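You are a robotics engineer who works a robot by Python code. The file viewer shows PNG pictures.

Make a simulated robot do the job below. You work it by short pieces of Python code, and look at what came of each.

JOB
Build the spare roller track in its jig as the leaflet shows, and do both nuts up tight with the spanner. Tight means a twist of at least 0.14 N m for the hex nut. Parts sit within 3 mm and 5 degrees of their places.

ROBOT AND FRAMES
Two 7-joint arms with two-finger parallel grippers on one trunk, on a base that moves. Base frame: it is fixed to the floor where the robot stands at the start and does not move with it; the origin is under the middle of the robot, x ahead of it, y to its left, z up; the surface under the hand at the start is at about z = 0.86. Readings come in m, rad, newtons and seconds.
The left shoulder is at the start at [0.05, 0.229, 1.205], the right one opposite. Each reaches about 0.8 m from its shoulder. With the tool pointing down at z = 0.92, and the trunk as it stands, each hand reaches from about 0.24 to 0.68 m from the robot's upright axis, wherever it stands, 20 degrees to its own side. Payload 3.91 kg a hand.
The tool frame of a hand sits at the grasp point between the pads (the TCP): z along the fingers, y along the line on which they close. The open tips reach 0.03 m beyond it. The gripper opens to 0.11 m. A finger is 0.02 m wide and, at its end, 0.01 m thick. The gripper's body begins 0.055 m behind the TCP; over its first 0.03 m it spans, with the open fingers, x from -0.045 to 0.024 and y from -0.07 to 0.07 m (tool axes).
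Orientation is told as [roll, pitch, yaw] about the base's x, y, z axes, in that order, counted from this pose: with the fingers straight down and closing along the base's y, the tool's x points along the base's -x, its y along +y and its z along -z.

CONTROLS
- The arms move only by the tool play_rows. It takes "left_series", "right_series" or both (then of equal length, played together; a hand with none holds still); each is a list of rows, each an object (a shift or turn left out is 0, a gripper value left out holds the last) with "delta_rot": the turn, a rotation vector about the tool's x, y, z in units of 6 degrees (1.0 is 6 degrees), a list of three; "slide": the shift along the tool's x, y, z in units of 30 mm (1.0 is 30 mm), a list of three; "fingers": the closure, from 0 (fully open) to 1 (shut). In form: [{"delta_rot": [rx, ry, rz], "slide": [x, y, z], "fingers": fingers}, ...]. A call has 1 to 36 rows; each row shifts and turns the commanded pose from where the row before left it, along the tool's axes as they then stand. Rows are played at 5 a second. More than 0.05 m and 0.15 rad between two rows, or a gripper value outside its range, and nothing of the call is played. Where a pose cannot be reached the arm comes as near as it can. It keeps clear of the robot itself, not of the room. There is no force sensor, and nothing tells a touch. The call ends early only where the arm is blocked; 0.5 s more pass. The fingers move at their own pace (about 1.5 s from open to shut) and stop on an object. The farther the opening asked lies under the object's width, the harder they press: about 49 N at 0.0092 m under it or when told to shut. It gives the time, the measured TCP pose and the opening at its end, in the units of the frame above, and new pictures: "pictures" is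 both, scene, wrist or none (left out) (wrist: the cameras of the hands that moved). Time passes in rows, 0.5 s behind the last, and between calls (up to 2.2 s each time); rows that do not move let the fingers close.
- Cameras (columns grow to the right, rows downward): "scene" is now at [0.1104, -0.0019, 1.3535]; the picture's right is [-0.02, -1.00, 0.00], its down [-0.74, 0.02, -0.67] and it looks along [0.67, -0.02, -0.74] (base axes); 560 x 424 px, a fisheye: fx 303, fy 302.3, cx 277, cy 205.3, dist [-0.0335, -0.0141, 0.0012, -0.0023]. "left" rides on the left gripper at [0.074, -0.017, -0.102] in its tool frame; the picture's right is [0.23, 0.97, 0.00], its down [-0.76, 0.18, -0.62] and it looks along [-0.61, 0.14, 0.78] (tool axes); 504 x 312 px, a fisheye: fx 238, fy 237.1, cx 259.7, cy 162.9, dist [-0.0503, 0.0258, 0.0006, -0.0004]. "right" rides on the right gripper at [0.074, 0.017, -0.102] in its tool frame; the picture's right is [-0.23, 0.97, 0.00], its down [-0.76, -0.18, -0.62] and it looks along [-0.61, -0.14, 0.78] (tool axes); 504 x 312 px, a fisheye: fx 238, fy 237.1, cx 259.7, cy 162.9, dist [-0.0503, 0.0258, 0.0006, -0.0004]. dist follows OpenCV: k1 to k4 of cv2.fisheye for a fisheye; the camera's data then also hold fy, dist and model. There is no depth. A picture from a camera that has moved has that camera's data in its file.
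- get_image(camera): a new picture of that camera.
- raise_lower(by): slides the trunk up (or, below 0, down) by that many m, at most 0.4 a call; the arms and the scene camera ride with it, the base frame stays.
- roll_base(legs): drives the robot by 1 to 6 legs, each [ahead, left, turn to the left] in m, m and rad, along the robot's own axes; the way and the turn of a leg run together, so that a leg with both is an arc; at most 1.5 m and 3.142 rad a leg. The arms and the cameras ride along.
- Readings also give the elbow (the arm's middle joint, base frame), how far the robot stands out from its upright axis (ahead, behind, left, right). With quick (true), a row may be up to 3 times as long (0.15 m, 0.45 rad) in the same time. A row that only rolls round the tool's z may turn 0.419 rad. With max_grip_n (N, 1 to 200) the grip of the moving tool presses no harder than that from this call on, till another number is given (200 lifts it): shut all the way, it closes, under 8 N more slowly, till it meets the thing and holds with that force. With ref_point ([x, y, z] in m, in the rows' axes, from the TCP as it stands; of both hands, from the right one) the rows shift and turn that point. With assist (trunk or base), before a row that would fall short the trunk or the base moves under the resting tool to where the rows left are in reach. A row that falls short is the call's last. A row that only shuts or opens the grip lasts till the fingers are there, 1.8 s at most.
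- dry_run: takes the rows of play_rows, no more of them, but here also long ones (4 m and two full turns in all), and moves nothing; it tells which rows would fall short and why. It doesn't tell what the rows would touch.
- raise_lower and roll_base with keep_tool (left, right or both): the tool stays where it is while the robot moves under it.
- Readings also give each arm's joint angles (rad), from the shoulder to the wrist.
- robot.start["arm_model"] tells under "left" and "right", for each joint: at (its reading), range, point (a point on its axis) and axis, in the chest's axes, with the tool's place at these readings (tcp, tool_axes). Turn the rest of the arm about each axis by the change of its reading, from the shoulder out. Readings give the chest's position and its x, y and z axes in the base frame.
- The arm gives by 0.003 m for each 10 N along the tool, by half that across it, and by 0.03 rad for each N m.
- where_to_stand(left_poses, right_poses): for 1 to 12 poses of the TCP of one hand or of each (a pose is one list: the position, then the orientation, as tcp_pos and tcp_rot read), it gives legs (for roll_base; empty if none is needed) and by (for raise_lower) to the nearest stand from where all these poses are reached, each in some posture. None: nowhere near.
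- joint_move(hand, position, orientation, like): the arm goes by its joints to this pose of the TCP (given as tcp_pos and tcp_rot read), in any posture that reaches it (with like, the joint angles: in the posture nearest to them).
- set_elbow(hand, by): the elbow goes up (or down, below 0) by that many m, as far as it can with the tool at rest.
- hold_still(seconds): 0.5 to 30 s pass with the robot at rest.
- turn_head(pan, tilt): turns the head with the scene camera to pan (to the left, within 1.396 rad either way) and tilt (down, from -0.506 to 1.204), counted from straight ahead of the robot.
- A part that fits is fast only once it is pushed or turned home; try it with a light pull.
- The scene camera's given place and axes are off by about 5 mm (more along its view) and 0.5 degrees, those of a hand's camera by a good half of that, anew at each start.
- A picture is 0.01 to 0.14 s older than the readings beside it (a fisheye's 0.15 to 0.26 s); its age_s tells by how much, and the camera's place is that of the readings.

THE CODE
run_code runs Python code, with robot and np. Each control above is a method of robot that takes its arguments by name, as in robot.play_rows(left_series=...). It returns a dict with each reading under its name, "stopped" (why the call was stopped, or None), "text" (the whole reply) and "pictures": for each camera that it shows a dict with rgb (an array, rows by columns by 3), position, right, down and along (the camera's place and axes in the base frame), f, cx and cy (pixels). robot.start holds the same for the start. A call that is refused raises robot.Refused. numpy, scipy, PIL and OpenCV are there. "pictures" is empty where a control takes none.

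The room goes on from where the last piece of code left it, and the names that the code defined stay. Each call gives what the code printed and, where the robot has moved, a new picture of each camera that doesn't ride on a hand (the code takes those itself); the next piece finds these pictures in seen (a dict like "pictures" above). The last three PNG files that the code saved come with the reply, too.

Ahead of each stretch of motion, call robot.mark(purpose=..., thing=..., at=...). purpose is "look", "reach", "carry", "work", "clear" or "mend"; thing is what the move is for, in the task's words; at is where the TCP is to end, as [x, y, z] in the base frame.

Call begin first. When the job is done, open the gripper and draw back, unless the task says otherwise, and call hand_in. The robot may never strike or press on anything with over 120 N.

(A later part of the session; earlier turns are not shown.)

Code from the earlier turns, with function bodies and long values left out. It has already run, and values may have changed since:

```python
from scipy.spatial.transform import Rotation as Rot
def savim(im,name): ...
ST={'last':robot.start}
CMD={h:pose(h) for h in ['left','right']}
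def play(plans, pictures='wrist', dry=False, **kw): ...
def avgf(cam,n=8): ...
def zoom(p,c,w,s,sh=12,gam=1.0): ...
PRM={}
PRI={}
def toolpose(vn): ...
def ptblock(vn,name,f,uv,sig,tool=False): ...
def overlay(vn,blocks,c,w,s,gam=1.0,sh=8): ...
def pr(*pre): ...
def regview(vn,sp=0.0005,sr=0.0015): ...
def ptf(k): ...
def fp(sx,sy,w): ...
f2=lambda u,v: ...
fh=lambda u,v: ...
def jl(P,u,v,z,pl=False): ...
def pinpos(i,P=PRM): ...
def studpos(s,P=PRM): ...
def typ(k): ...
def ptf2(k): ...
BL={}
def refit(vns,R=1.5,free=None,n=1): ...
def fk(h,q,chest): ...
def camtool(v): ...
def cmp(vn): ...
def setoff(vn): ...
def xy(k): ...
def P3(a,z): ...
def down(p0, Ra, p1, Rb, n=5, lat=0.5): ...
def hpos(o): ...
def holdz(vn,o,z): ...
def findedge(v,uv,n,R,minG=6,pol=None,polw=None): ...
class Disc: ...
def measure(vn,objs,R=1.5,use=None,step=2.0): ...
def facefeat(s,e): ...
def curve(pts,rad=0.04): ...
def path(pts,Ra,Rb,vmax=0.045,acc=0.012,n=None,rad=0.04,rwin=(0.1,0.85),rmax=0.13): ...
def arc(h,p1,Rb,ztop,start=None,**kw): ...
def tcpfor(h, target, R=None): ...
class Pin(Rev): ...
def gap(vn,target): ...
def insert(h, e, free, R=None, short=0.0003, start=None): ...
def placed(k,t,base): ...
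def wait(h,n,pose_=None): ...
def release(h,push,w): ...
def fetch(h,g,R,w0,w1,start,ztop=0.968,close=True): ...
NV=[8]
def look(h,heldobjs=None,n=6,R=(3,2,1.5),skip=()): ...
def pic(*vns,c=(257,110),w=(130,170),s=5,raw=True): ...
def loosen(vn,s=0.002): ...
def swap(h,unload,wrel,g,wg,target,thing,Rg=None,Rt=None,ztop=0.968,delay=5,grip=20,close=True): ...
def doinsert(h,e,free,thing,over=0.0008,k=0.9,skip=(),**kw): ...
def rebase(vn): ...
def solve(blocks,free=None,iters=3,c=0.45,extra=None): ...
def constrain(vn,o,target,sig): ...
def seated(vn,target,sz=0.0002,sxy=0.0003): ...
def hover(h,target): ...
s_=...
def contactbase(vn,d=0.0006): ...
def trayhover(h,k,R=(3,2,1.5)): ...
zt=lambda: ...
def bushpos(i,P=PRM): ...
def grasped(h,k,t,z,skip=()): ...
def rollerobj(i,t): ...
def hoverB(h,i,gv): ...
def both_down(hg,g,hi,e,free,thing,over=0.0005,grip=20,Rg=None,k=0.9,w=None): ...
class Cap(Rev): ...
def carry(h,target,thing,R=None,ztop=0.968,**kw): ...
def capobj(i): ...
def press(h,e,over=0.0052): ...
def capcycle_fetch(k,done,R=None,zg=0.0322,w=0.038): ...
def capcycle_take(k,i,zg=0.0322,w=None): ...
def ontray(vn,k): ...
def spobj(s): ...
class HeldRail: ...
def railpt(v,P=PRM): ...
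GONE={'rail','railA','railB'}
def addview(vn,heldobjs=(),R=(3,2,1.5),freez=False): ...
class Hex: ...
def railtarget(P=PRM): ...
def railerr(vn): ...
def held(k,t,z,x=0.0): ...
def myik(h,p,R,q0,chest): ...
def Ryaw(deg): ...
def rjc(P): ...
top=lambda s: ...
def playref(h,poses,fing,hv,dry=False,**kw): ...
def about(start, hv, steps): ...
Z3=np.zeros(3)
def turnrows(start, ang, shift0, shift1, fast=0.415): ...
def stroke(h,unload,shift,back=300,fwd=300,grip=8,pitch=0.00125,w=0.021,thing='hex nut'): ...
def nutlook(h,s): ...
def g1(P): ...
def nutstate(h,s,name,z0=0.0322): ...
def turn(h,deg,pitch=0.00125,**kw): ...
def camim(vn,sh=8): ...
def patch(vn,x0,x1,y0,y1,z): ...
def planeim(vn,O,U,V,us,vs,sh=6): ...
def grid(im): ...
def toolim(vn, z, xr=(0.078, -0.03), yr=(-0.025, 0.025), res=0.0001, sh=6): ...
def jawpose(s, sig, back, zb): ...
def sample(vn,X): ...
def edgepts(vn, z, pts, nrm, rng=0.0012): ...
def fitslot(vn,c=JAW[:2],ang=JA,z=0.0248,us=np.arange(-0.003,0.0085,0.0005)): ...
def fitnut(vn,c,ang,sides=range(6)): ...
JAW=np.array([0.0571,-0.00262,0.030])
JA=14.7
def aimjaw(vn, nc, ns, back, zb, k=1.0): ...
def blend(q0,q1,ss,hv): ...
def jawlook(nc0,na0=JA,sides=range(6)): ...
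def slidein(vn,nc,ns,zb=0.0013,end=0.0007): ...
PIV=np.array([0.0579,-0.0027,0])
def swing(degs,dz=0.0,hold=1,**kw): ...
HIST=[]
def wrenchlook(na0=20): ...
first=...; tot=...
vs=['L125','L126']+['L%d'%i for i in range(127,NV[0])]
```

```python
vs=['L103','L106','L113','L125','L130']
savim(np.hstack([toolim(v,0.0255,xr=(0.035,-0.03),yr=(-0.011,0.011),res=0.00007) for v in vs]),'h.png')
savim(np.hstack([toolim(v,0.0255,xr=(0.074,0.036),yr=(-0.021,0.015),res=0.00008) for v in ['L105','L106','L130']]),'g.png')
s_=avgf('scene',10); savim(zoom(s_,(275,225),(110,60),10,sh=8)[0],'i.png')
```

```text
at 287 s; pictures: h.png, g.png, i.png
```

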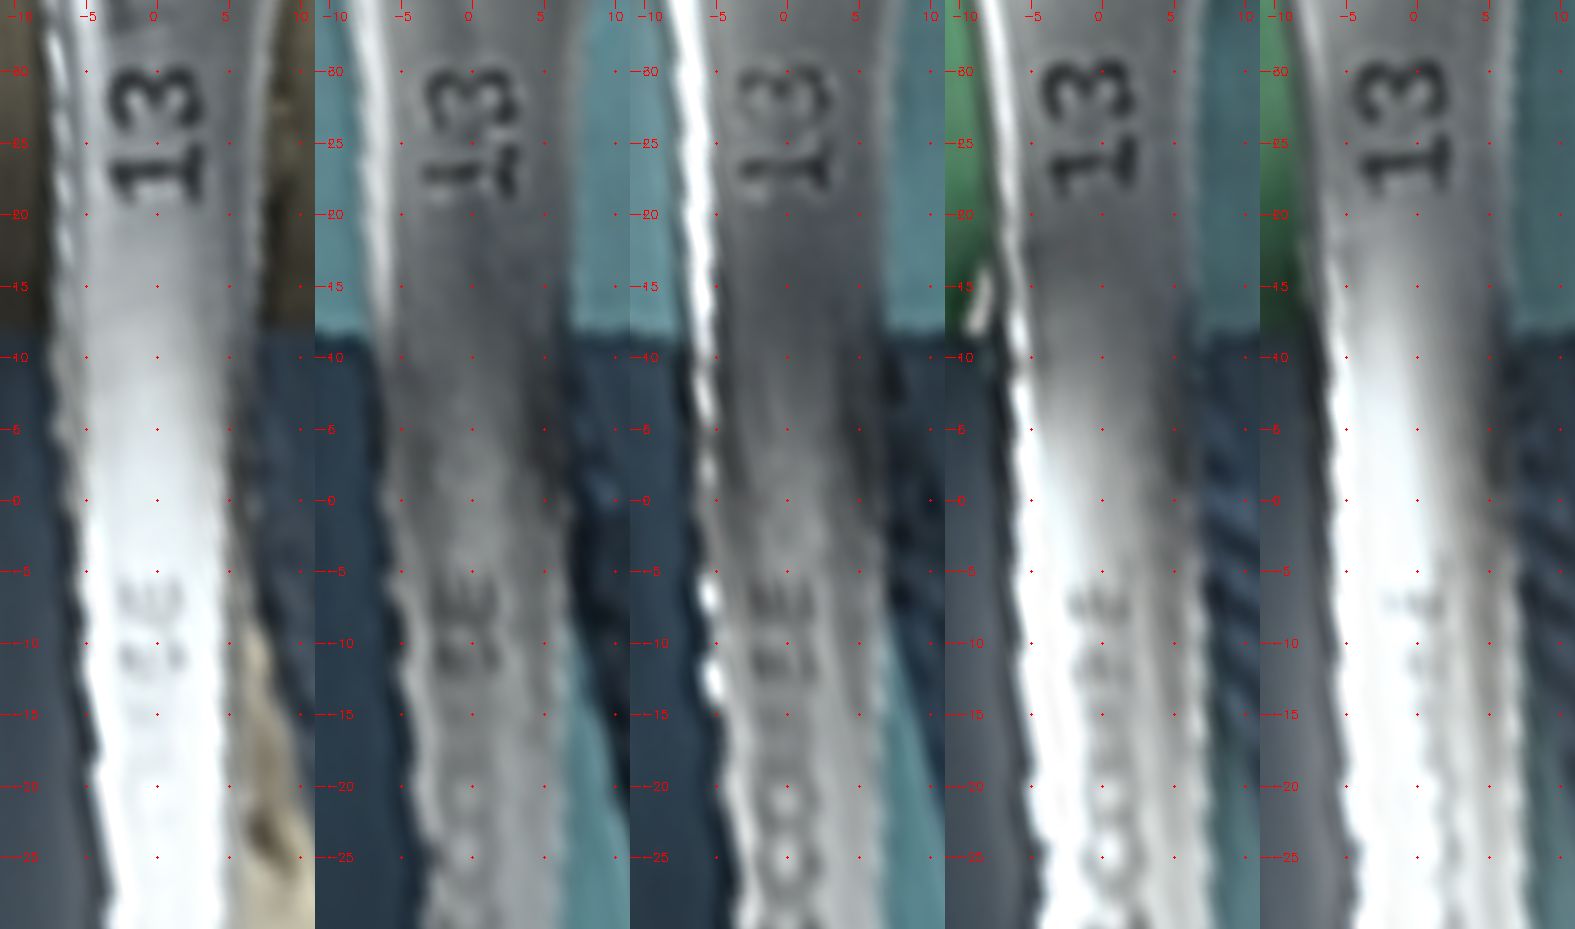

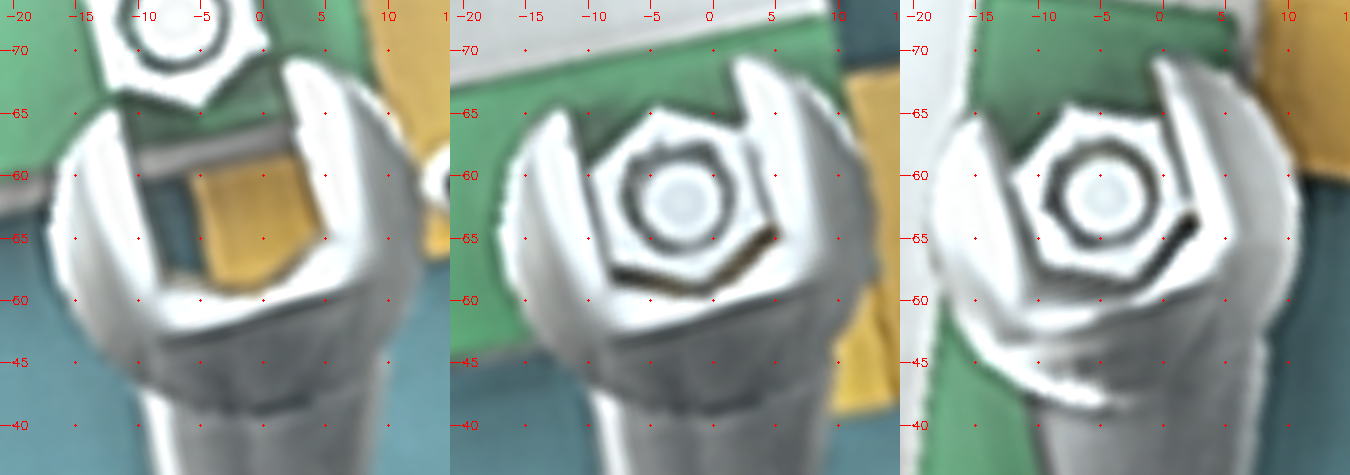

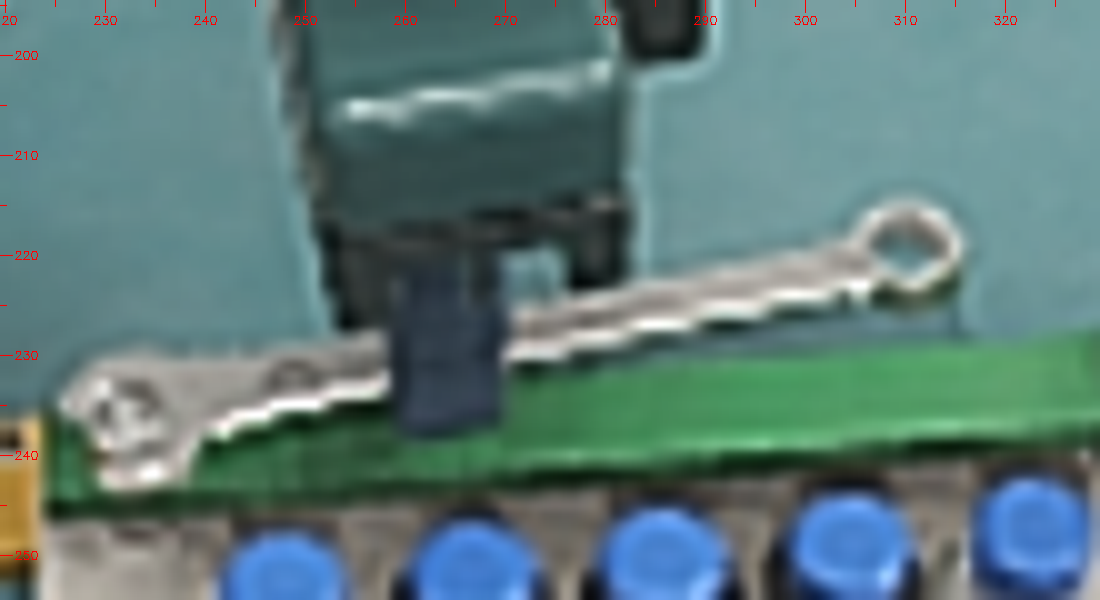

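```python
pc,Rc=CMD['left']
ps=about(CMD['left'],PIV,[(np.radians(-2),0),(np.radians(-2),0),(np.radians(-1.2),0)])
ps=[(p_+Rc[:,1]*(-0.0011)*k,R_) for (p_,R_),k in zip(ps,[0.4,0.8,1])]; ps+=[ps[-1]]*2
robot.mark(purpose='clear',thing='spanner off the left nut',at=ps[-1][0].tolist())
r=play({'left':(ps,None)},pictures=None,max_grip_n=30)
b,o_=wrenchlook(15.5)
savim(toolim(b,0.0255,xr=(0.078,0.015),yr=(-0.022,0.018),res=0.00006),'h.png')
```

```text
left t 287.8 at [ 0.6094 -0.0476  0.9307] rot [-0.007  0.005 -1.29 ] err mm [ 2.1  0.1 -0.4] rerr [0.003 0.008 0.002] open 0.0136 q [1.424, 0.264, -1.625, 1.518, 1.44, -1.477, -0.026]
L131 seen-cmd [1.87 0.27 0.55] [ 1.2  8.1 -6.5] []
  seen-cmd in tool [-0.25  1.87 -0.55] yaw lag -0.37 yaw -74.4 open 0.0136 jaw z 0.9018
nut in tool [58.77 -3.8 ] angle 15.1 AF 12.70 rms 0.07 n 60 world [0.5895 0.0081 0.906 ] flats run -59.3
at 288 s; pictures: scene, h.png
```

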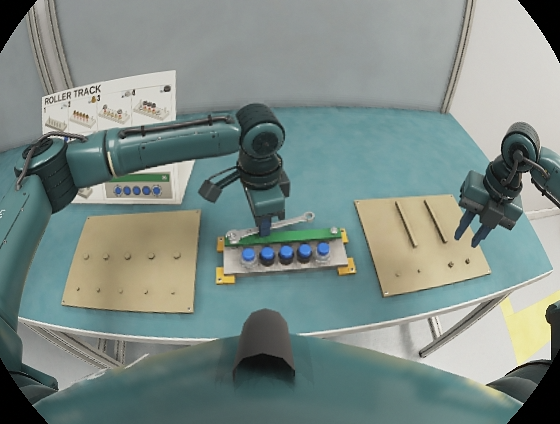

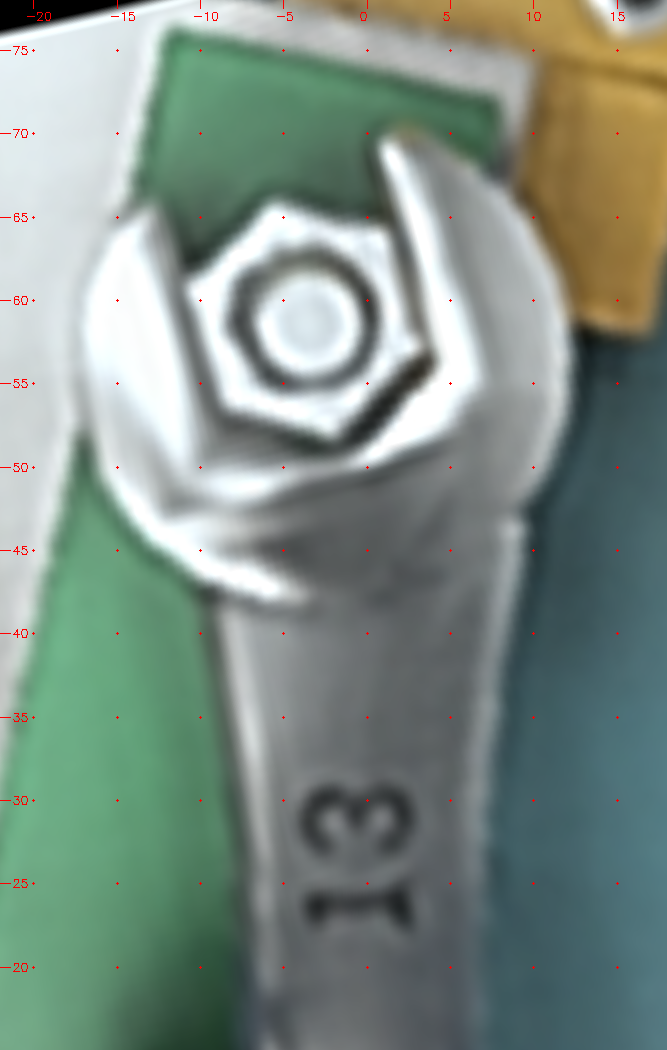

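```python
PRM['nutLJ_a']=np.radians(-59.3+90); PRI['nutLJ_a']=(PRM['nutLJ_a'],0.02); GONE.discard('nutLJ'); GONE.add('nutRJ')
JAW=np.array([0.0575,-0.0029,0.0315]); SIDE=-1
pc,Rc=CMD['left']; off=toolpose(b)[0]-pc; print(off*1e3)
sigR=-46.8+2
t,Rt=jawpose(-1,sigR,0.0185,0.0035); t=t-off*[0.6,0.6,1]
q0=(pc-Rc[:,1]*0.0006+[0,0,0.002],Rc)
c=[q0]+arc('left',t,Rt,0.957,start=q0,rad=0.012,rwin=(0.2,0.8)); c+=[c[-1]]*2
for q in c: print(q[0].round(3),'ring',(q[0]+q[1]@[-0.094,0,0.032]).round(3),'jaw',(q[0]+q[1]@JAW).round(4))
d=play({'left':(c,None)},dry=True)
# the stroke that follows
t2,R2=jawpose(-1,sigR,0.001,0.001); tst=[(t2,R2)]+about((t2,R2),PIV,[(np.radians(15),0)]*6)
d=play({'left':(c+tst,None)},dry=True)
```

```text
[1.87   0.2704 0.5519]
[ 0.607 -0.048  0.933] ring [ 0.633 -0.138  0.901] jaw [0.5882 0.0066 0.9016]
[ 0.607 -0.048  0.94 ] ring [ 0.633 -0.138  0.908] jaw [0.5882 0.0066 0.9088]
[ 0.608 -0.053  0.956] ring [ 0.634 -0.144  0.924] jaw [0.5892 0.0012 0.9242]
[ 0.613 -0.08   0.957] ring [ 0.642 -0.17   0.925] jaw [ 0.5927 -0.0265  0.9255]
[ 0.62  -0.118  0.957] ring [ 0.653 -0.206  0.925] jaw [ 0.5974 -0.0649  0.9255]
[ 0.627 -0.156  0.957] ring [ 0.664 -0.242  0.925] jaw [ 0.6019 -0.1041  0.9255]
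[ 0.634 -0.193  0.957] ring [ 0.676 -0.277  0.925] jaw [ 0.6063 -0.1427  0.9255]
[ 0.64  -0.222  0.957] ring [ 0.685 -0.305  0.925] jaw [ 0.6096 -0.1731  0.9255]
[ 0.643 -0.242  0.952] ring [ 0.691 -0.322  0.92 ] jaw [ 0.6118 -0.1934  0.9206]
[ 0.644 -0.243  0.939] ring [ 0.691 -0.324  0.907] jaw [ 0.612  -0.195   0.9077]
[ 0.644 -0.243  0.934] ring [ 0.691 -0.324  0.902] jaw [ 0.612  -0.195   0.9027]
[ 0.644 -0.243  0.934] ring [ 0.691 -0.324  0.902] jaw [ 0.612  -0.195   0.9027]
[ 0.644 -0.243  0.934] ring [ 0.691 -0.324  0.902] jaw [ 0.612  -0.195   0.9027]
left hand would fall short: row 9, 10 (row 9: joint 2 at its end (1 is at the shoulder); short by 0.02 m and 0.035 rad; no clear posture reaches the last pose from here; it does with the base 0.1 m ahead and 0.0 to the left; it does with the tool turned by [-0.227, -0.14, 0.0] rad about the base axes; with assist the robot looks for a place from which the rows are in reach)
left hand would fall short: row 9, 10, 11, 12, 13, 14, 15, 16 (row 9: joint 2 at its end (1 is at the shoulder); short by 0.02 m and 0.035 rad; another posture of the arm reaches the last pose; with assist the robot looks for a place from which the rows are in reach)
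at 288 s; pictures: scene
```

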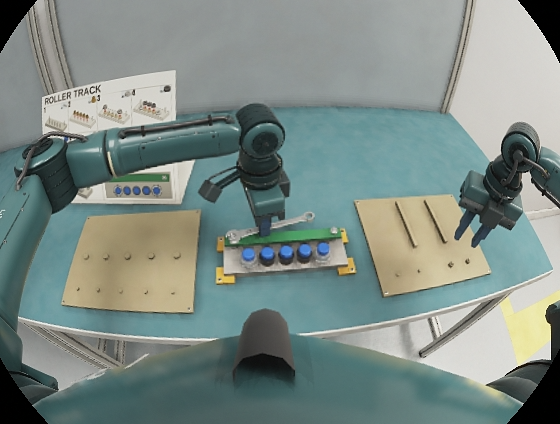

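```python
for sigR in (75.2,15.2):
    t,Rt=jawpose(-1,sigR,0.0185,0.0035); t=t-off*[0.6,0.6,1]
    t2,R2=jawpose(-1,sigR,0.001,0.001)
    tst=[(q0[0]+[0,0,0.024],Rc),(P3(t[:2],0.957),Rt),(t,Rt),(t2,R2)]+about((t2,R2),PIV,[(np.radians(10),0)]*11)
    print(sigR,t.round(3),[q[0].round(3).tolist() for q in tst[4::2]])
    d=play({'left':(tst,None)},dry=True)
print([j['range'] for j in robot.start['arm_model']['left']['joints']] if 'joints' in robot.start['arm_model']['left'] else robot.start['arm_model']['left'].keys())
```

```text
75.2 [ 0.629 -0.113  0.934] [[0.635, -0.135, 0.932], [0.648, -0.149, 0.932], [0.656, -0.168, 0.932], [0.657, -0.188, 0.932], [0.652, -0.207, 0.932], [0.64, -0.223, 0.932]]
left hand would fall short: row 15 (row 15: joint 2 at its end (1 is at the shoulder); short by 0.008 m and 0.087 rad; the last pose is in reach with the trunk moved by -0.05 m; with assist the robot looks for a place from which the rows are in reach)
15.2 [ 0.674 -0.174  0.934] [[0.658, -0.188, 0.932], [0.652, -0.207, 0.932], [0.64, -0.224, 0.932], [0.623, -0.235, 0.932], [0.604, -0.239, 0.932], [0.584, -0.237, 0.932]]
left hand would fall short: row 9, 10, 11, 12, 13 (row 9: joint 2 at its end (1 is at the shoulder); short by 0.006 m and 0.07 rad; another posture of the arm reaches the last pose; with assist the robot looks for a place from which the rows are in reach)
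dict_keys(['at', 'range', 'point', 'axis', 'slides', 'tcp', 'tool_axes'])
at 288 s; pictures: scene
```

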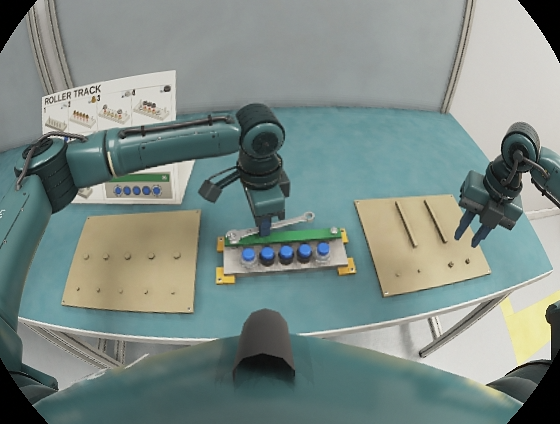

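```python
print(robot.start['arm_model']['left']['range'])
sigR=75.2; t,Rt=jawpose(-1,sigR,0.0185,0.0035); t=t-off*[0.6,0.6,1]
n=22; c=[q0]; ZT=0.957
rv=Rot.from_matrix(Rc.T@Rt).as_rotvec()
def ease(u,a=0.18):
    u=np.clip(u,0,1); v=1/(1-a)
    return v*u*u/(2*a) if u<a else (1-v*(1-u)**2/(2*a) if u>1-a else v*(u-a/2))
c+=[(q0[0]+[0,0,0.008],Rc)]
for i in range(1,n+1):
    s_=ease(i/n); z=[0.950,0.955][i-1] if i<3 else ({n-2:0.955,n-1:0.951,n:0.944}.get(i,ZT))
    c.append((P3(q0[0][:2]+(t-q0[0])[:2]*s_,z),Rc@Rot.from_rotvec(rv*s_).as_matrix()))
c+=[(t+[0,0,0.003],Rt),(t,Rt),(t,Rt),(t,Rt)]
for q in c: print(q[0].round(3),'ring',(q[0]+q[1]@[-0.094,0,0.032]).round(3),'jaw',(q[0]+q[1]@JAW).round(4))
print(max(np.linalg.norm(Rot.from_matrix(c[i][1].T@c[i+1][1]).as_rotvec()) for i in range(len(c)-1)))
d=play({'left':(c,None)},dry=True)
```

```text
[[-1.15192, 2.96706], [-0.40143, 2.56563], [-2.56563, 2.56563], [0.03491, 2.51327], [-2.86234, 2.86234], [-2.00713, 2.00713], [-3.00197, 3.00197]]
[ 0.607 -0.048  0.933] ring [ 0.633 -0.138  0.901] jaw [0.5882 0.0066 0.9016]
[ 0.607 -0.048  0.941] ring [ 0.633 -0.138  0.909] jaw [0.5882 0.0066 0.9096]
[ 0.607 -0.048  0.95 ] ring [ 0.634 -0.138  0.918] jaw [0.5874 0.0058 0.9185]
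[ 0.607 -0.05   0.955] ring [ 0.639 -0.138  0.923] jaw [0.5853 0.0034 0.9235]
[ 0.608 -0.052  0.957] ring [ 0.647 -0.138  0.925] jaw [ 0.5818 -0.0008  0.9255]
[ 0.609 -0.055  0.957] ring [ 0.658 -0.136  0.925] jaw [ 0.5772 -0.0074  0.9255]
[ 0.611 -0.059  0.957] ring [ 0.669 -0.132  0.925] jaw [ 0.5725 -0.0155  0.9255]
[ 0.612 -0.062  0.957] ring [ 0.679 -0.128  0.925] jaw [ 0.5685 -0.0244  0.9255]
[ 0.613 -0.066  0.957] ring [ 0.689 -0.122  0.925] jaw [ 0.5652 -0.034   0.9255]
[ 0.614 -0.069  0.957] ring [ 0.696 -0.115  0.925] jaw [ 0.5627 -0.044   0.9255]
[ 0.616 -0.073  0.957] ring [ 0.703 -0.108  0.925] jaw [ 0.5611 -0.0545  0.9255]
[ 0.617 -0.077  0.957] ring [ 0.708 -0.1    0.925] jaw [ 0.5604 -0.0653  0.9255]
[ 0.618 -0.08   0.957] ring [ 0.711 -0.091  0.925] jaw [ 0.5607 -0.0763  0.9255]
[ 0.619 -0.084  0.957] ring [ 0.713 -0.083  0.925] jaw [ 0.5619 -0.0874  0.9255]
[ 0.621 -0.087  0.957] ring [ 0.714 -0.074  0.925] jaw [ 0.5641 -0.0984  0.9255]
[ 0.622 -0.091  0.957] ring [ 0.712 -0.066  0.925] jaw [ 0.5673 -0.1093  0.9255]
[ 0.623 -0.095  0.957] ring [ 0.71  -0.058  0.925] jaw [ 0.5714 -0.1198  0.9255]
[ 0.624 -0.098  0.957] ring [ 0.705 -0.05   0.925] jaw [ 0.5763 -0.1299  0.9255]
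[ 0.626 -0.102  0.957] ring [ 0.7   -0.044  0.925] jaw [ 0.5821 -0.1394  0.9255]
[ 0.627 -0.105  0.957] ring [ 0.693 -0.038  0.925] jaw [ 0.5886 -0.1483  0.9255]
[ 0.628 -0.109  0.957] ring [ 0.686 -0.034  0.925] jaw [ 0.5949 -0.1556  0.9255]
[ 0.629 -0.111  0.955] ring [ 0.68  -0.032  0.923] jaw [ 0.5997 -0.1604  0.9235]
[ 0.629 -0.112  0.951] ring [ 0.677 -0.031  0.919] jaw [ 0.6026 -0.1632  0.9195]
[ 0.629 -0.113  0.944] ring [ 0.676 -0.031  0.912] jaw [ 0.6036 -0.1641  0.9125]
[ 0.629 -0.113  0.937] ring [ 0.676 -0.031  0.905] jaw [ 0.6036 -0.1641  0.9057]
[ 0.629 -0.113  0.934] ring [ 0.676 -0.031  0.902] jaw [ 0.6036 -0.1641  0.9027]
[ 0.629 -0.113  0.934] ring [ 0.676 -0.031  0.902] jaw [ 0.6036 -0.1641  0.9027]
[ 0.629 -0.113  0.934] ring [ 0.676 -0.031  0.902] jaw [ 0.6036 -0.1641  0.9027]
0.13017039154017615
every row is in reach
at 288 s; pictures: scene
```

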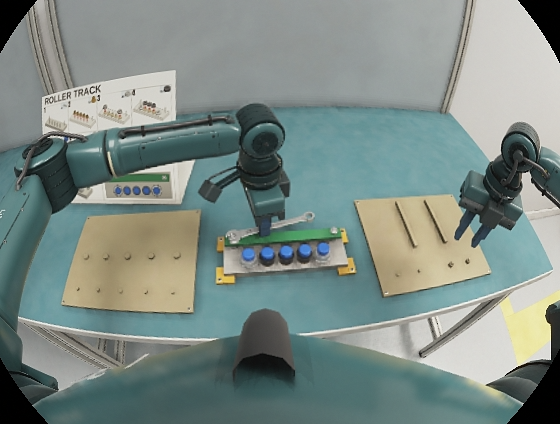

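```python
robot.mark(purpose='carry',thing='spanner to the right nut',at=t.tolist())
r=play({'left':(c,None)},pictures=None)
b=look('left',[]); cmp(b); print(r['chest position'])
savim(overlay(b,BL[b],(252,130),(500,260),3),'g.png')
savim(np.hstack([toolim('L105',0.0255,xr=(0.082,-0.015)),toolim(b,0.0255,xr=(0.082,-0.015))]),'h.png')
p,R=toolpose(b); st=R.T@(P3(studpos(-1)[:2],0.906)-p); print(st*1e3)
jc,ja=fitslot(b); nc,na,ns=fitnut(b,st[:2],15.0); print('jaw underside',p+R@JAW)
```

```text
left t 293.4 at [ 0.6322 -0.1122  0.9353] rot [-0.002  0.     1.061] err mm [2.8 0.4 1.1] rerr [-0.001 -0.002  0.005] open 0.0136 q [1.367, 0.035, -1.538, 1.236, 1.368, -1.527, 2.262]
L132 seen-cmd [ 2.25 -0.49  0.92] [-3.4 -2.2  0.3] []
L132 read [2.77 0.39 1.05] [-1.  -1.7  5.1]
L132 camd [2.32 1.15 0.18] [-0.6  1.   2.5]
L132 fk [ 3.36 -0.55  0.01] [-0.1 -2.2  4.9]
L132 seen [ 2.25 -0.49  0.92] [-3.4 -2.2  0.3]
[0.1518, -0.0611, 1.2034]
[75.331  -6.1639 29.3315]
slot centre [57.14 -2.42] angle 17.1 width 13.58 sides [-0.8  0.6]
nut in tool [75.31 -6.26] angle 4.4 AF 12.77 rms 0.05 n 58 world [ 0.6001 -0.1818  0.906 ] flats run 65.0
jaw underside [ 0.606  -0.1647  0.9038]
at 293 s; pictures: scene, g.png, h.png
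```

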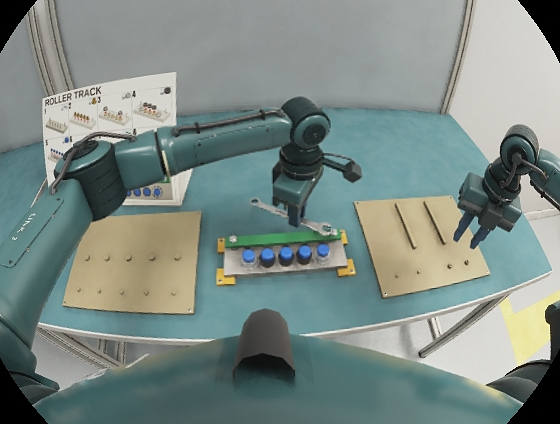

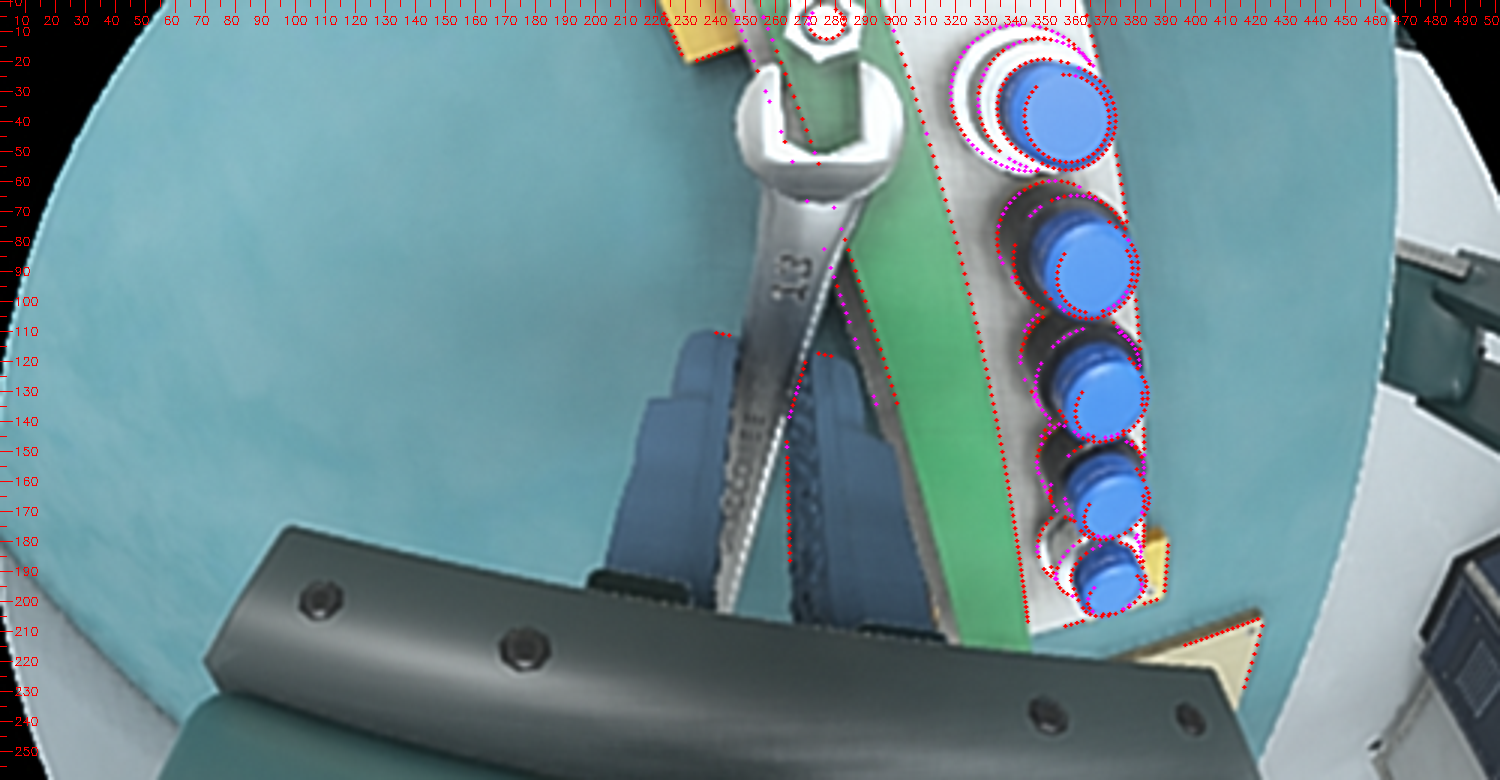

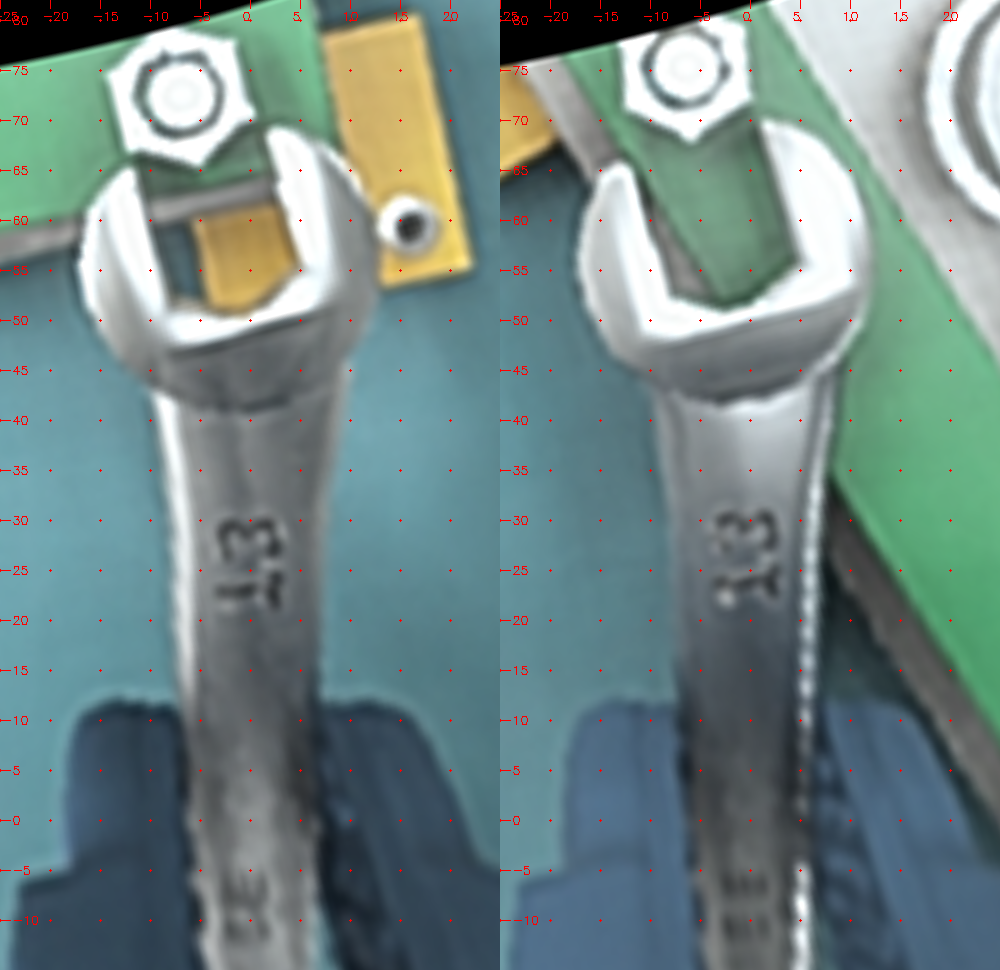

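```python
jc,ja=fitslot(b,z=0.0265); jc2,ja2=fitslot(b,z=0.0265,us=np.arange(0.0,0.009,0.0005))
savim(toolim(b,0.0265,xr=(0.082,0.045),yr=(-0.022,0.016),res=0.00004),'h.png')
```

```text
slot centre [57.16 -2.33] angle 17.0 width 13.78 sides [-0.7  0.5]
slot centre [57.17 -2.3 ] angle 17.3 width 13.76 sides [-0.8  0.3]
at 293 s; pictures: h.png
```

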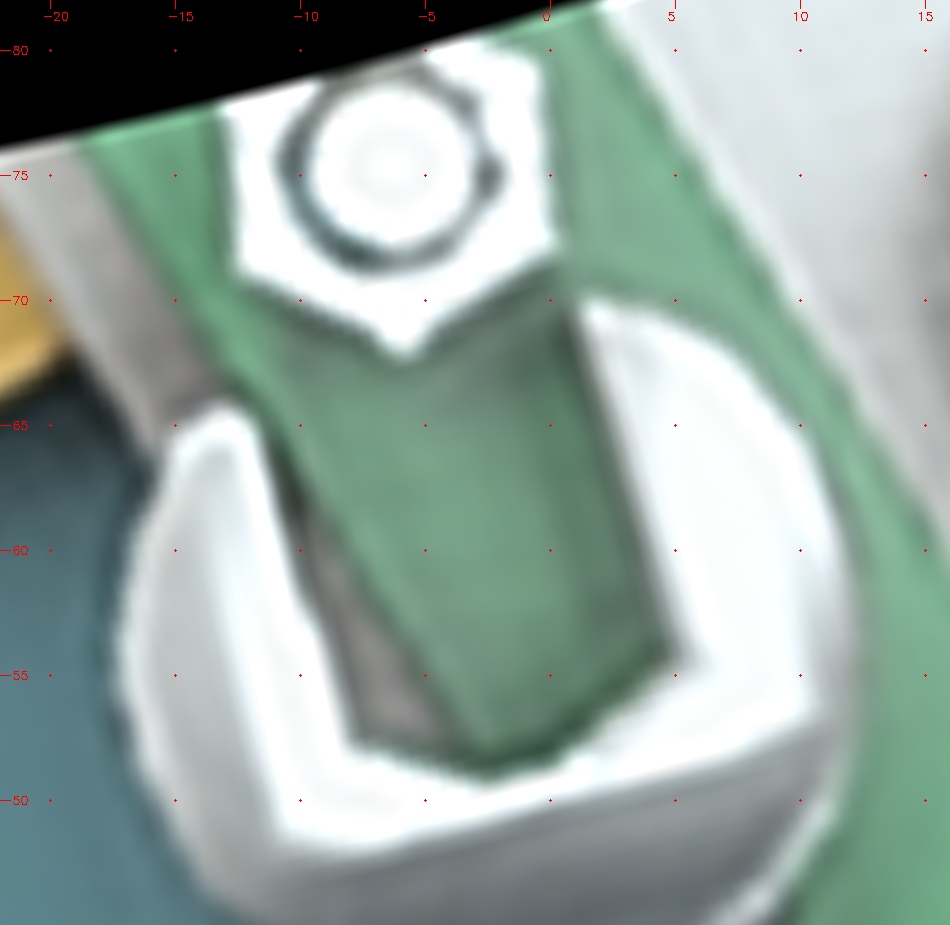

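```python
JAW=np.array([0.0575,-0.00248,0.0315]); JA=15.7; dj=np.array([np.cos(np.radians(JA)),-np.sin(np.radians(JA))])
q1=aimjaw(b,nc,ns,0.0162,0.0012)
ps=blend(CMD['left'],q1,[0.2,0.55,0.87,1,1,1],JAW)
robot.mark(purpose='carry',thing='spanner onto the right nut',at=q1[0].tolist())
r=play({'left':(ps,None)},pictures=None)
b,nc,na,ns=jawlook(JAW[:2]+0.0162*dj,JA)
```

```text
jaw shift [ 1.37 -2.68 -2.79] turn -11.3
left t 294.7 at [ 0.6435 -0.12    0.9305] rot [0.002 0.001 0.864] err mm [ 3.2  1.4 -1. ] rerr [0.001 0.002 0.005] open 0.0136 q [1.384, -0.009, -1.562, 1.147, 1.398, -1.504, 2.025]
L133 seen-cmd [1.82 0.75 1.04] [-1.9  0.7  1.1] []
L133 read [ 3.18  1.36 -0.96] [0.5 2.2 4.6]
L133 camd [3.07 1.55 0.21] [-1.2  4.2  4.8]
L133 fk [ 3.15  2.95 -0.55] [-0.5  2.   5.6]
L133 seen [1.82 0.75 1.04] [-1.9  0.7  1.1]
slot centre [57.13 -2.46] angle 16.5 width 13.66 sides [-0.7  0.7]
nut in tool [73.51 -8.08] angle 15.6 AF 12.55 rms 0.07 n 61 world [ 0.6003 -0.1817  0.906 ] flats run 64.9
ahead 16.93 lateral -1.06 jaw underside z 0.9011
at 295 s; pictures: scene, h.png
```

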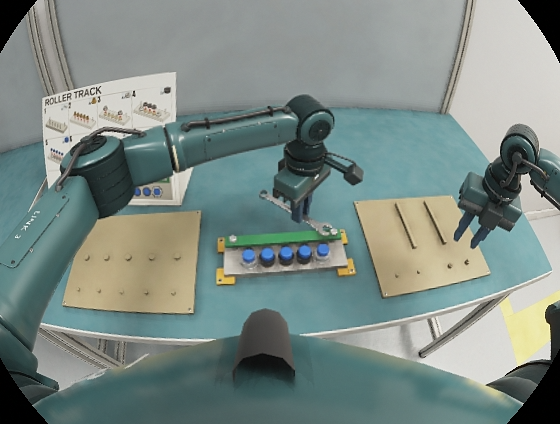

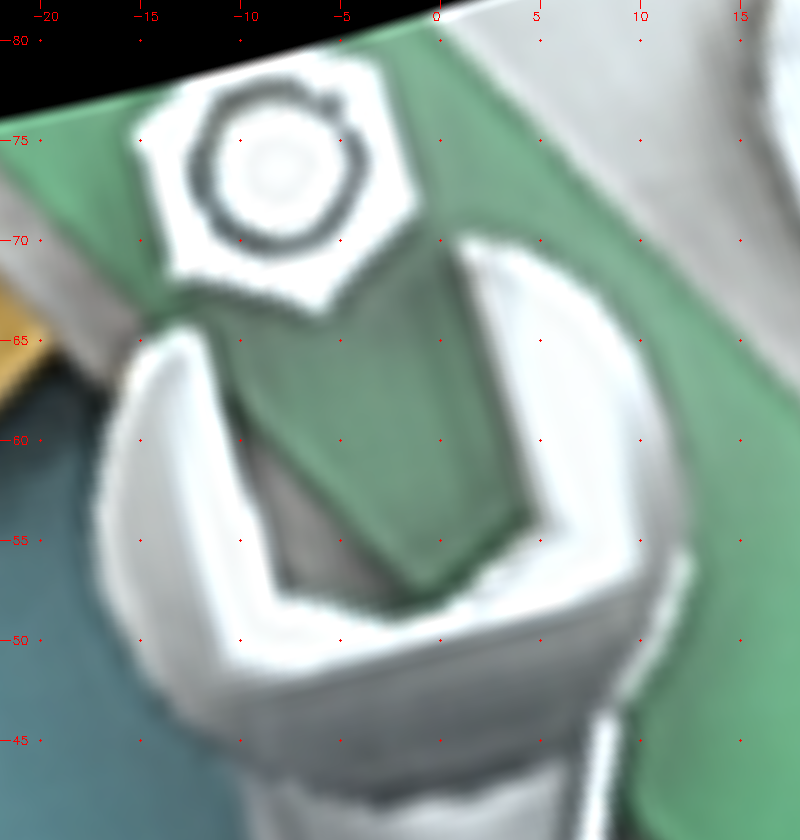

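```python
q1=aimjaw(b,nc,ns,0.0153,0.0012)
robot.mark(purpose='carry',thing='spanner onto the right nut',at=aimjaw(b,nc,ns,0.0007,0.0012)[0].tolist())
r=play({'left':(blend(CMD['left'],q1,[0.7,1,1,1],JAW),None)},pictures=None)
b,nc,na,ns=jawlook(JAW[:2]+0.0153*dj,JA)
lat=(nc-JAW[:2])@np.array([-dj[1],dj[0]])
if abs(lat)<0.0007:
    ps=slidein(b,nc,ns,zb=0.0013,end=0.0006)
    r=play({'left':(ps,None)},pictures=None)
    b,o_=wrenchlook(15.5)
    savim(toolim(b,0.0265,xr=(0.082,0.040),yr=(-0.022,0.018),res=0.00005),'h.png')
```

```text
jaw shift [ 0.3  -1.93 -0.11] turn -0.1
jaw shift [ -5.89 -15.15  -0.11] turn -0.1
left t 295.6 at [ 0.6439 -0.1214  0.9327] rot [0.002 0.001 0.864] err mm [3.2 2.  1.4] rerr [0.001 0.002 0.006] open 0.0136 q [1.384, -0.021, -1.562, 1.129, 1.398, -1.504, 2.016]
L134 seen-cmd [2.54 0.48 0.84] [-1.   0.7  2.2] []
L134 read [3.2  1.96 1.35] [0.5 2.2 6.4]
L134 camd [ 2.55  1.53 -0.67] [0.9 5.1 5.8]
L134 fk [ 4.03  2.57 -0.68] [0.4 2.2 4.3]
L134 seen [2.54 0.48 0.84] [-1.   0.7  2.2]
slot centre [57.14 -2.41] angle 17.0 width 13.60 sides [-1.2  1.1]
nut in tool [72.72 -5.81] angle 15.6 AF 12.77 rms 0.08 n 72 world [ 0.6002 -0.1818  0.906 ] flats run 64.9
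ahead 15.55 lateral 0.91 jaw underside z 0.9008
at 296 s; pictures: scene, h.png
```

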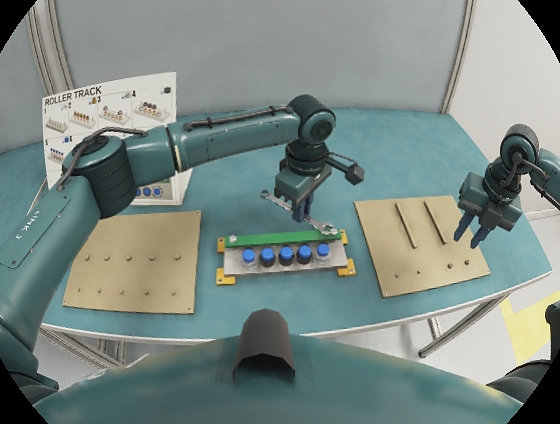

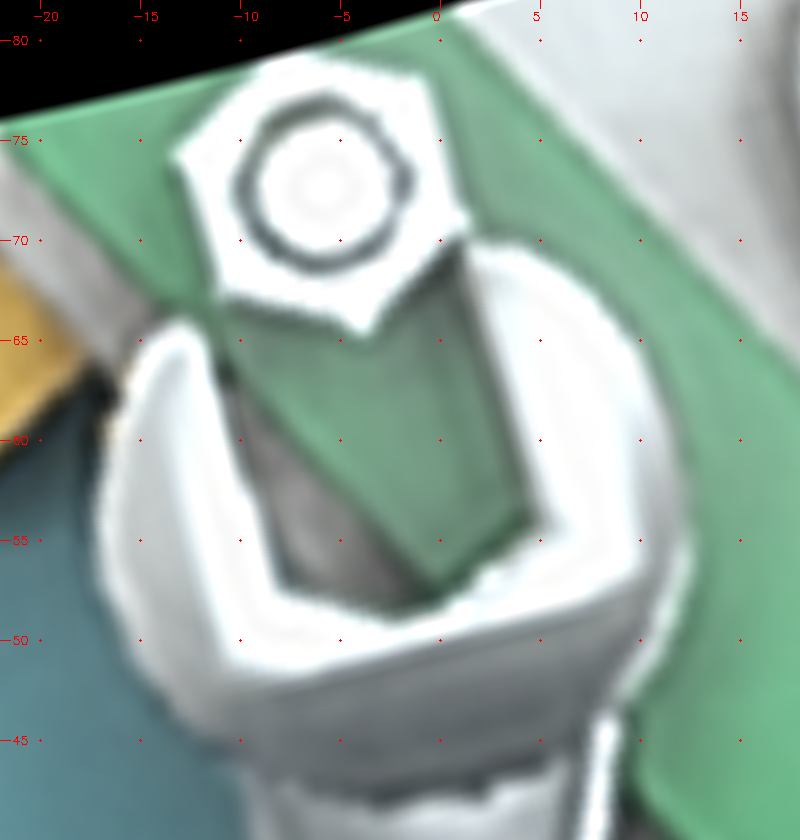

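```python
nj=np.array([-dj[1],dj[0]])
ps=slidein(b,nc-0.0002*nj,ns,zb=0.0013,end=0.0006)
r=play({'left':(ps,None)},pictures=None)
b,o_=wrenchlook(15.5)
savim(toolim(b,0.0265,xr=(0.082,0.040),yr=(-0.022,0.018),res=0.00005),'h.png')
```

```text
jaw shift [ -6.97 -13.24   0.34] turn -0.1
left t 297.3 at [ 0.6366 -0.1351  0.932 ] rot [ 0.002 -0.001  0.864] err mm [2.8 1.5 0.3] rerr [0.002 0.001 0.007] open 0.0136 q [1.381, -0.052, -1.56, 1.119, 1.391, -1.51, 2.039]
L135 seen-cmd [2.75 1.85 0.75] [-1.1 -0.3  2.7] []
  seen-cmd in tool [-3.2  -0.87 -0.75] yaw lag 0.15 yaw 49.2 open 0.0136 jaw z 0.9010
nut in tool [58.93 -2.8 ] angle 15.9 AF 12.85 rms 0.05 n 60 world [ 0.6002 -0.1813  0.906 ] flats run 65.2
at 297 s; pictures: scene, h.png
```

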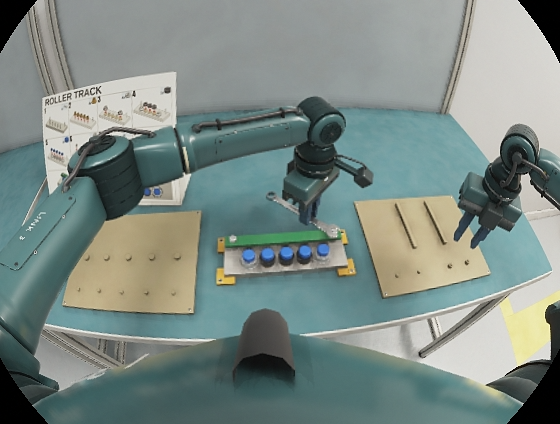

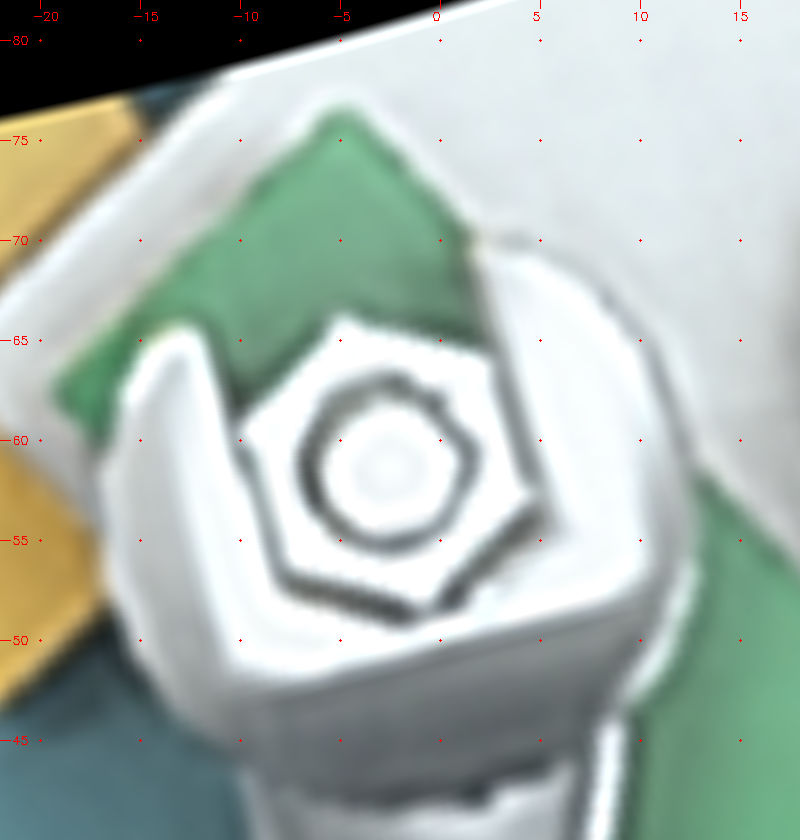

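```python
PIV=np.array([0.0587,-0.0028,0]); degs=[2.5,4.5,6,7,7,7,7,6,5,3]; tot=sum(degs)
q=about(CMD['left'],PIV,[(np.radians(x),0) for x in degs]); d=playref('left',q,None,Z3,dry=True); assert 'every row' in d['text']
robot.mark(purpose='work',thing='right nut, with the spanner',at=q[-1][0].tolist())
r=swing(degs,dz=0.0003,hold=2,max_grip_n=8)
b,o_=wrenchlook(20); HIST2=[(tot,r['left_opening'])]
```

```text
every row is in reach
left t 299.9 at [ 0.6609 -0.1852  0.9313] err mm [ 4.8  0.9 -0.7] rerr [ 0.006  0.004 -0.001] open 0.0137 q [1.384, -0.304, -1.55, 0.709, 1.398, -1.494, 0.915] chest [0.1521, -0.0584, 1.202]
L136 seen-cmd [ 2.85  1.04 -0.84] [1.1 2.5 2.1] []
  seen-cmd in tool [-2.73  1.33  0.84] yaw lag 0.12 yaw -5.8 open 0.0137 jaw z 0.8998
nut in tool [58.95 -2.99] angle 18.7 AF 12.63 rms 0.04 n 60 world [ 0.6   -0.182  0.906] flats run 12.9
at 300 s; pictures: scene, h.png
```

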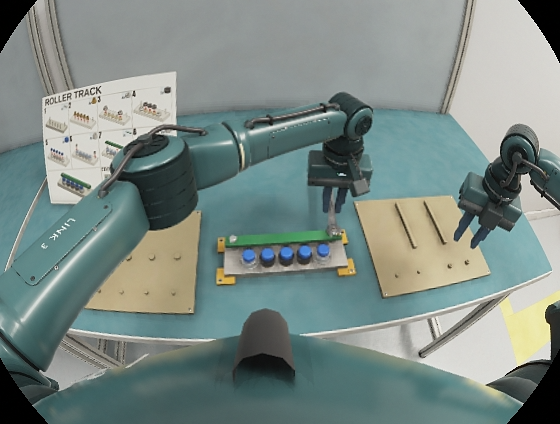

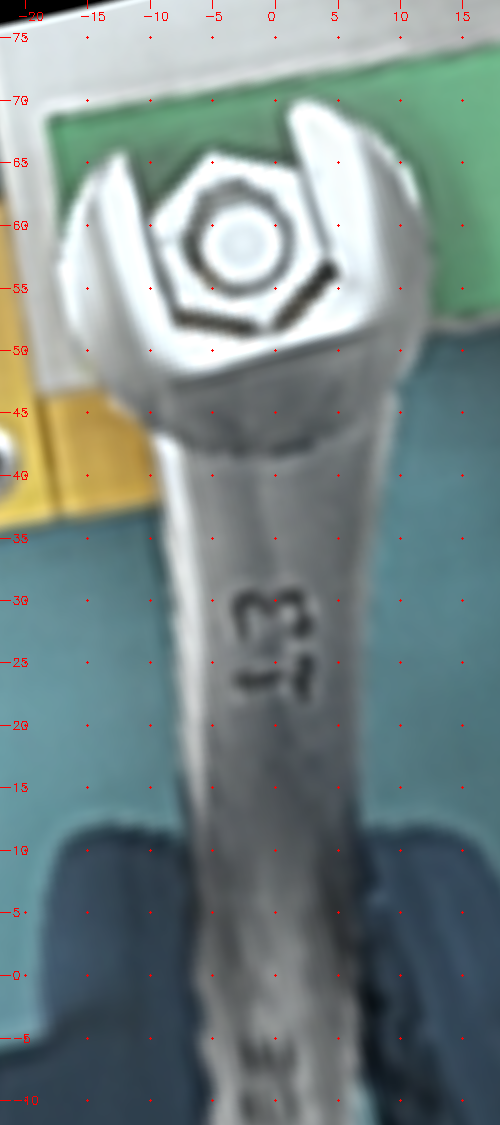

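```python
first=True
while tot<73:
    r=swing([2.0,1.5],dz=0.0005 if first else 0.0,hold=1,max_grip_n=2.5); tot+=3.5; first=False
    b,o_=wrenchlook(19.5); p,R=toolpose(b); lag=(CMD['left'][1].T@(p-CMD['left'][0]-[0.0025,0.001,0]))*1e3
    HIST2.append((tot,r['left_opening'],round(lag[1],2),round(o_[0][1]*1e3,2),round(o_[2],1)))
    if r['left_opening']>0.0144 or lag[1]>3: break
print([tuple(float(x) for x in h) for h in HIST2])
```

```text
left t 300.5 at [ 0.659  -0.1878  0.9323] err mm [ 3.2  1.9 -0.2] rerr [0.002 0.003 0.006] open 0.0138 q [1.384, -0.312, -1.546, 0.698, 1.396, -1.491, 0.857] chest [0.1521, -0.0581, 1.202]
L137 seen-cmd [ 2.7   1.97 -0.76] [ 3.4  2.5 11.7] []
  seen-cmd in tool [-2.34  2.39  0.76] yaw lag 0.67 yaw -8.8 open 0.0138 jaw z 0.9004
nut in tool [58.93 -3.3 ] angle 19.0 AF 12.62 rms 0.05 n 60 world [ 0.5997 -0.1819  0.906 ] flats run 10.2
left t 301.2 at [ 0.6583 -0.192   0.9306] err mm [ 3.   1.2 -1.9] rerr [0.007 0.003 0.003] open 0.0138 q [1.384, -0.332, -1.548, 0.674, 1.393, -1.492, 0.787] chest [0.1522, -0.0583, 1.202]
L138 seen-cmd [ 2.97  2.2  -0.89] [ 2.   1.8 14.3] []
  seen-cmd in tool [-2.4   2.81  0.89] yaw lag 0.82 yaw -12.1 open 0.0138 jaw z 0.9002
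nut in tool [58.98 -3.35] angle 19.3 AF 12.60 rms 0.05 n 60 world [ 0.5998 -0.1819  0.906 ] flats run 7.2
left t 302.3 at [ 0.6577 -0.195   0.9319] err mm [ 3.2  1.7 -0.6] rerr [ 0.009 -0.001  0.005] open 0.0139 q [1.384, -0.347, -1.546, 0.653, 1.391, -1.492, 0.723] chest [0.152, -0.0582, 1.202]
L139 seen-cmd [ 2.9   1.47 -0.46] [4.4 1.9 1.1] []
  seen-cmd in tool [-2.36  2.23  0.46] yaw lag 0.06 yaw -16.4 open 0.0139 jaw z 0.9007
nut in tool [58.95 -3.47] angle 19.0 AF 12.69 rms 0.08 n 60 world [ 0.5998 -0.1819  0.906 ] flats run 2.6
left t 303.1 at [ 0.6571 -0.1982  0.9314] err mm [ 3.5  2.  -1.1] rerr [0.005 0.001 0.001] open 0.0139 q [1.384, -0.363, -1.546, 0.634, 1.389, -1.491, 0.656] chest [0.1519, -0.0581, 1.202]
L140 seen-cmd [ 2.95  1.91 -0.14] [2.9 1.6 5.9] []
  seen-cmd in tool [-2.12  2.8   0.14] yaw lag 0.34 yaw -19.6 open 0.0139 jaw z 0.9010
nut in tool [58.9  -3.44] angle 19.1 AF 12.68 rms 0.08 n 60 world [ 0.5998 -0.1817  0.906 ] flats run -0.5
left t 303.8 at [ 0.656  -0.2017  0.9303] err mm [ 3.6  1.9 -2.2] rerr [0.008 0.001 0.006] open 0.0139 q [1.382, -0.377, -1.545, 0.618, 1.388, -1.491, 0.595] chest [0.1521, -0.0582, 1.202]
L141 seen-cmd [ 3.26  2.21 -0.93] [ 2.9  2.1 10. ] []
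  seen-cmd in tool [-2.12  3.32  0.93] yaw lag 0.57 yaw -22.8 open 0.0139 jaw z 0.9002
nut in tool [59.   -3.58] angle 19.1 AF 12.63 rms 0.07 n 60 world [ 0.5999 -0.1817  0.906 ] flats run -3.8
left t 304.5 at [ 0.6538 -0.2052  0.9311] err mm [ 2.8  1.7 -1.4] rerr [0.008 0.    0.004] open 0.0139 q [1.382, -0.389, -1.543, 0.604, 1.386, -1.491, 0.531] chest [0.152, -0.0582, 1.202]
L142 seen-cmd [3.19 1.9  0.03] [5.3 1.3 4.7] []
  seen-cmd in tool [-1.99  3.14 -0.03] yaw lag 0.27 yaw -26.7 open 0.0139 jaw z 0.9012
nut in tool [58.91 -3.61] angle 19.5 AF 12.70 rms 0.08 n 60 world [ 0.5999 -0.1817  0.906 ] flats run -7.2
[(55.0, 0.0137), (58.5, 0.0138, 0.99, -3.3, 10.2), (62.0, 0.0138, 1.28, -3.35, 7.2), (65.5, 0.0139, 0.57, -3.47, 2.6), (69.0, 0.0139, 1.01, -3.44, -0.5), (72.5, 0.0139, 1.41, -3.58, -3.8), (76.0, 0.0139, 1.12, -3.61, -7.2)]
at 305 s; pictures: scene, h.png
```

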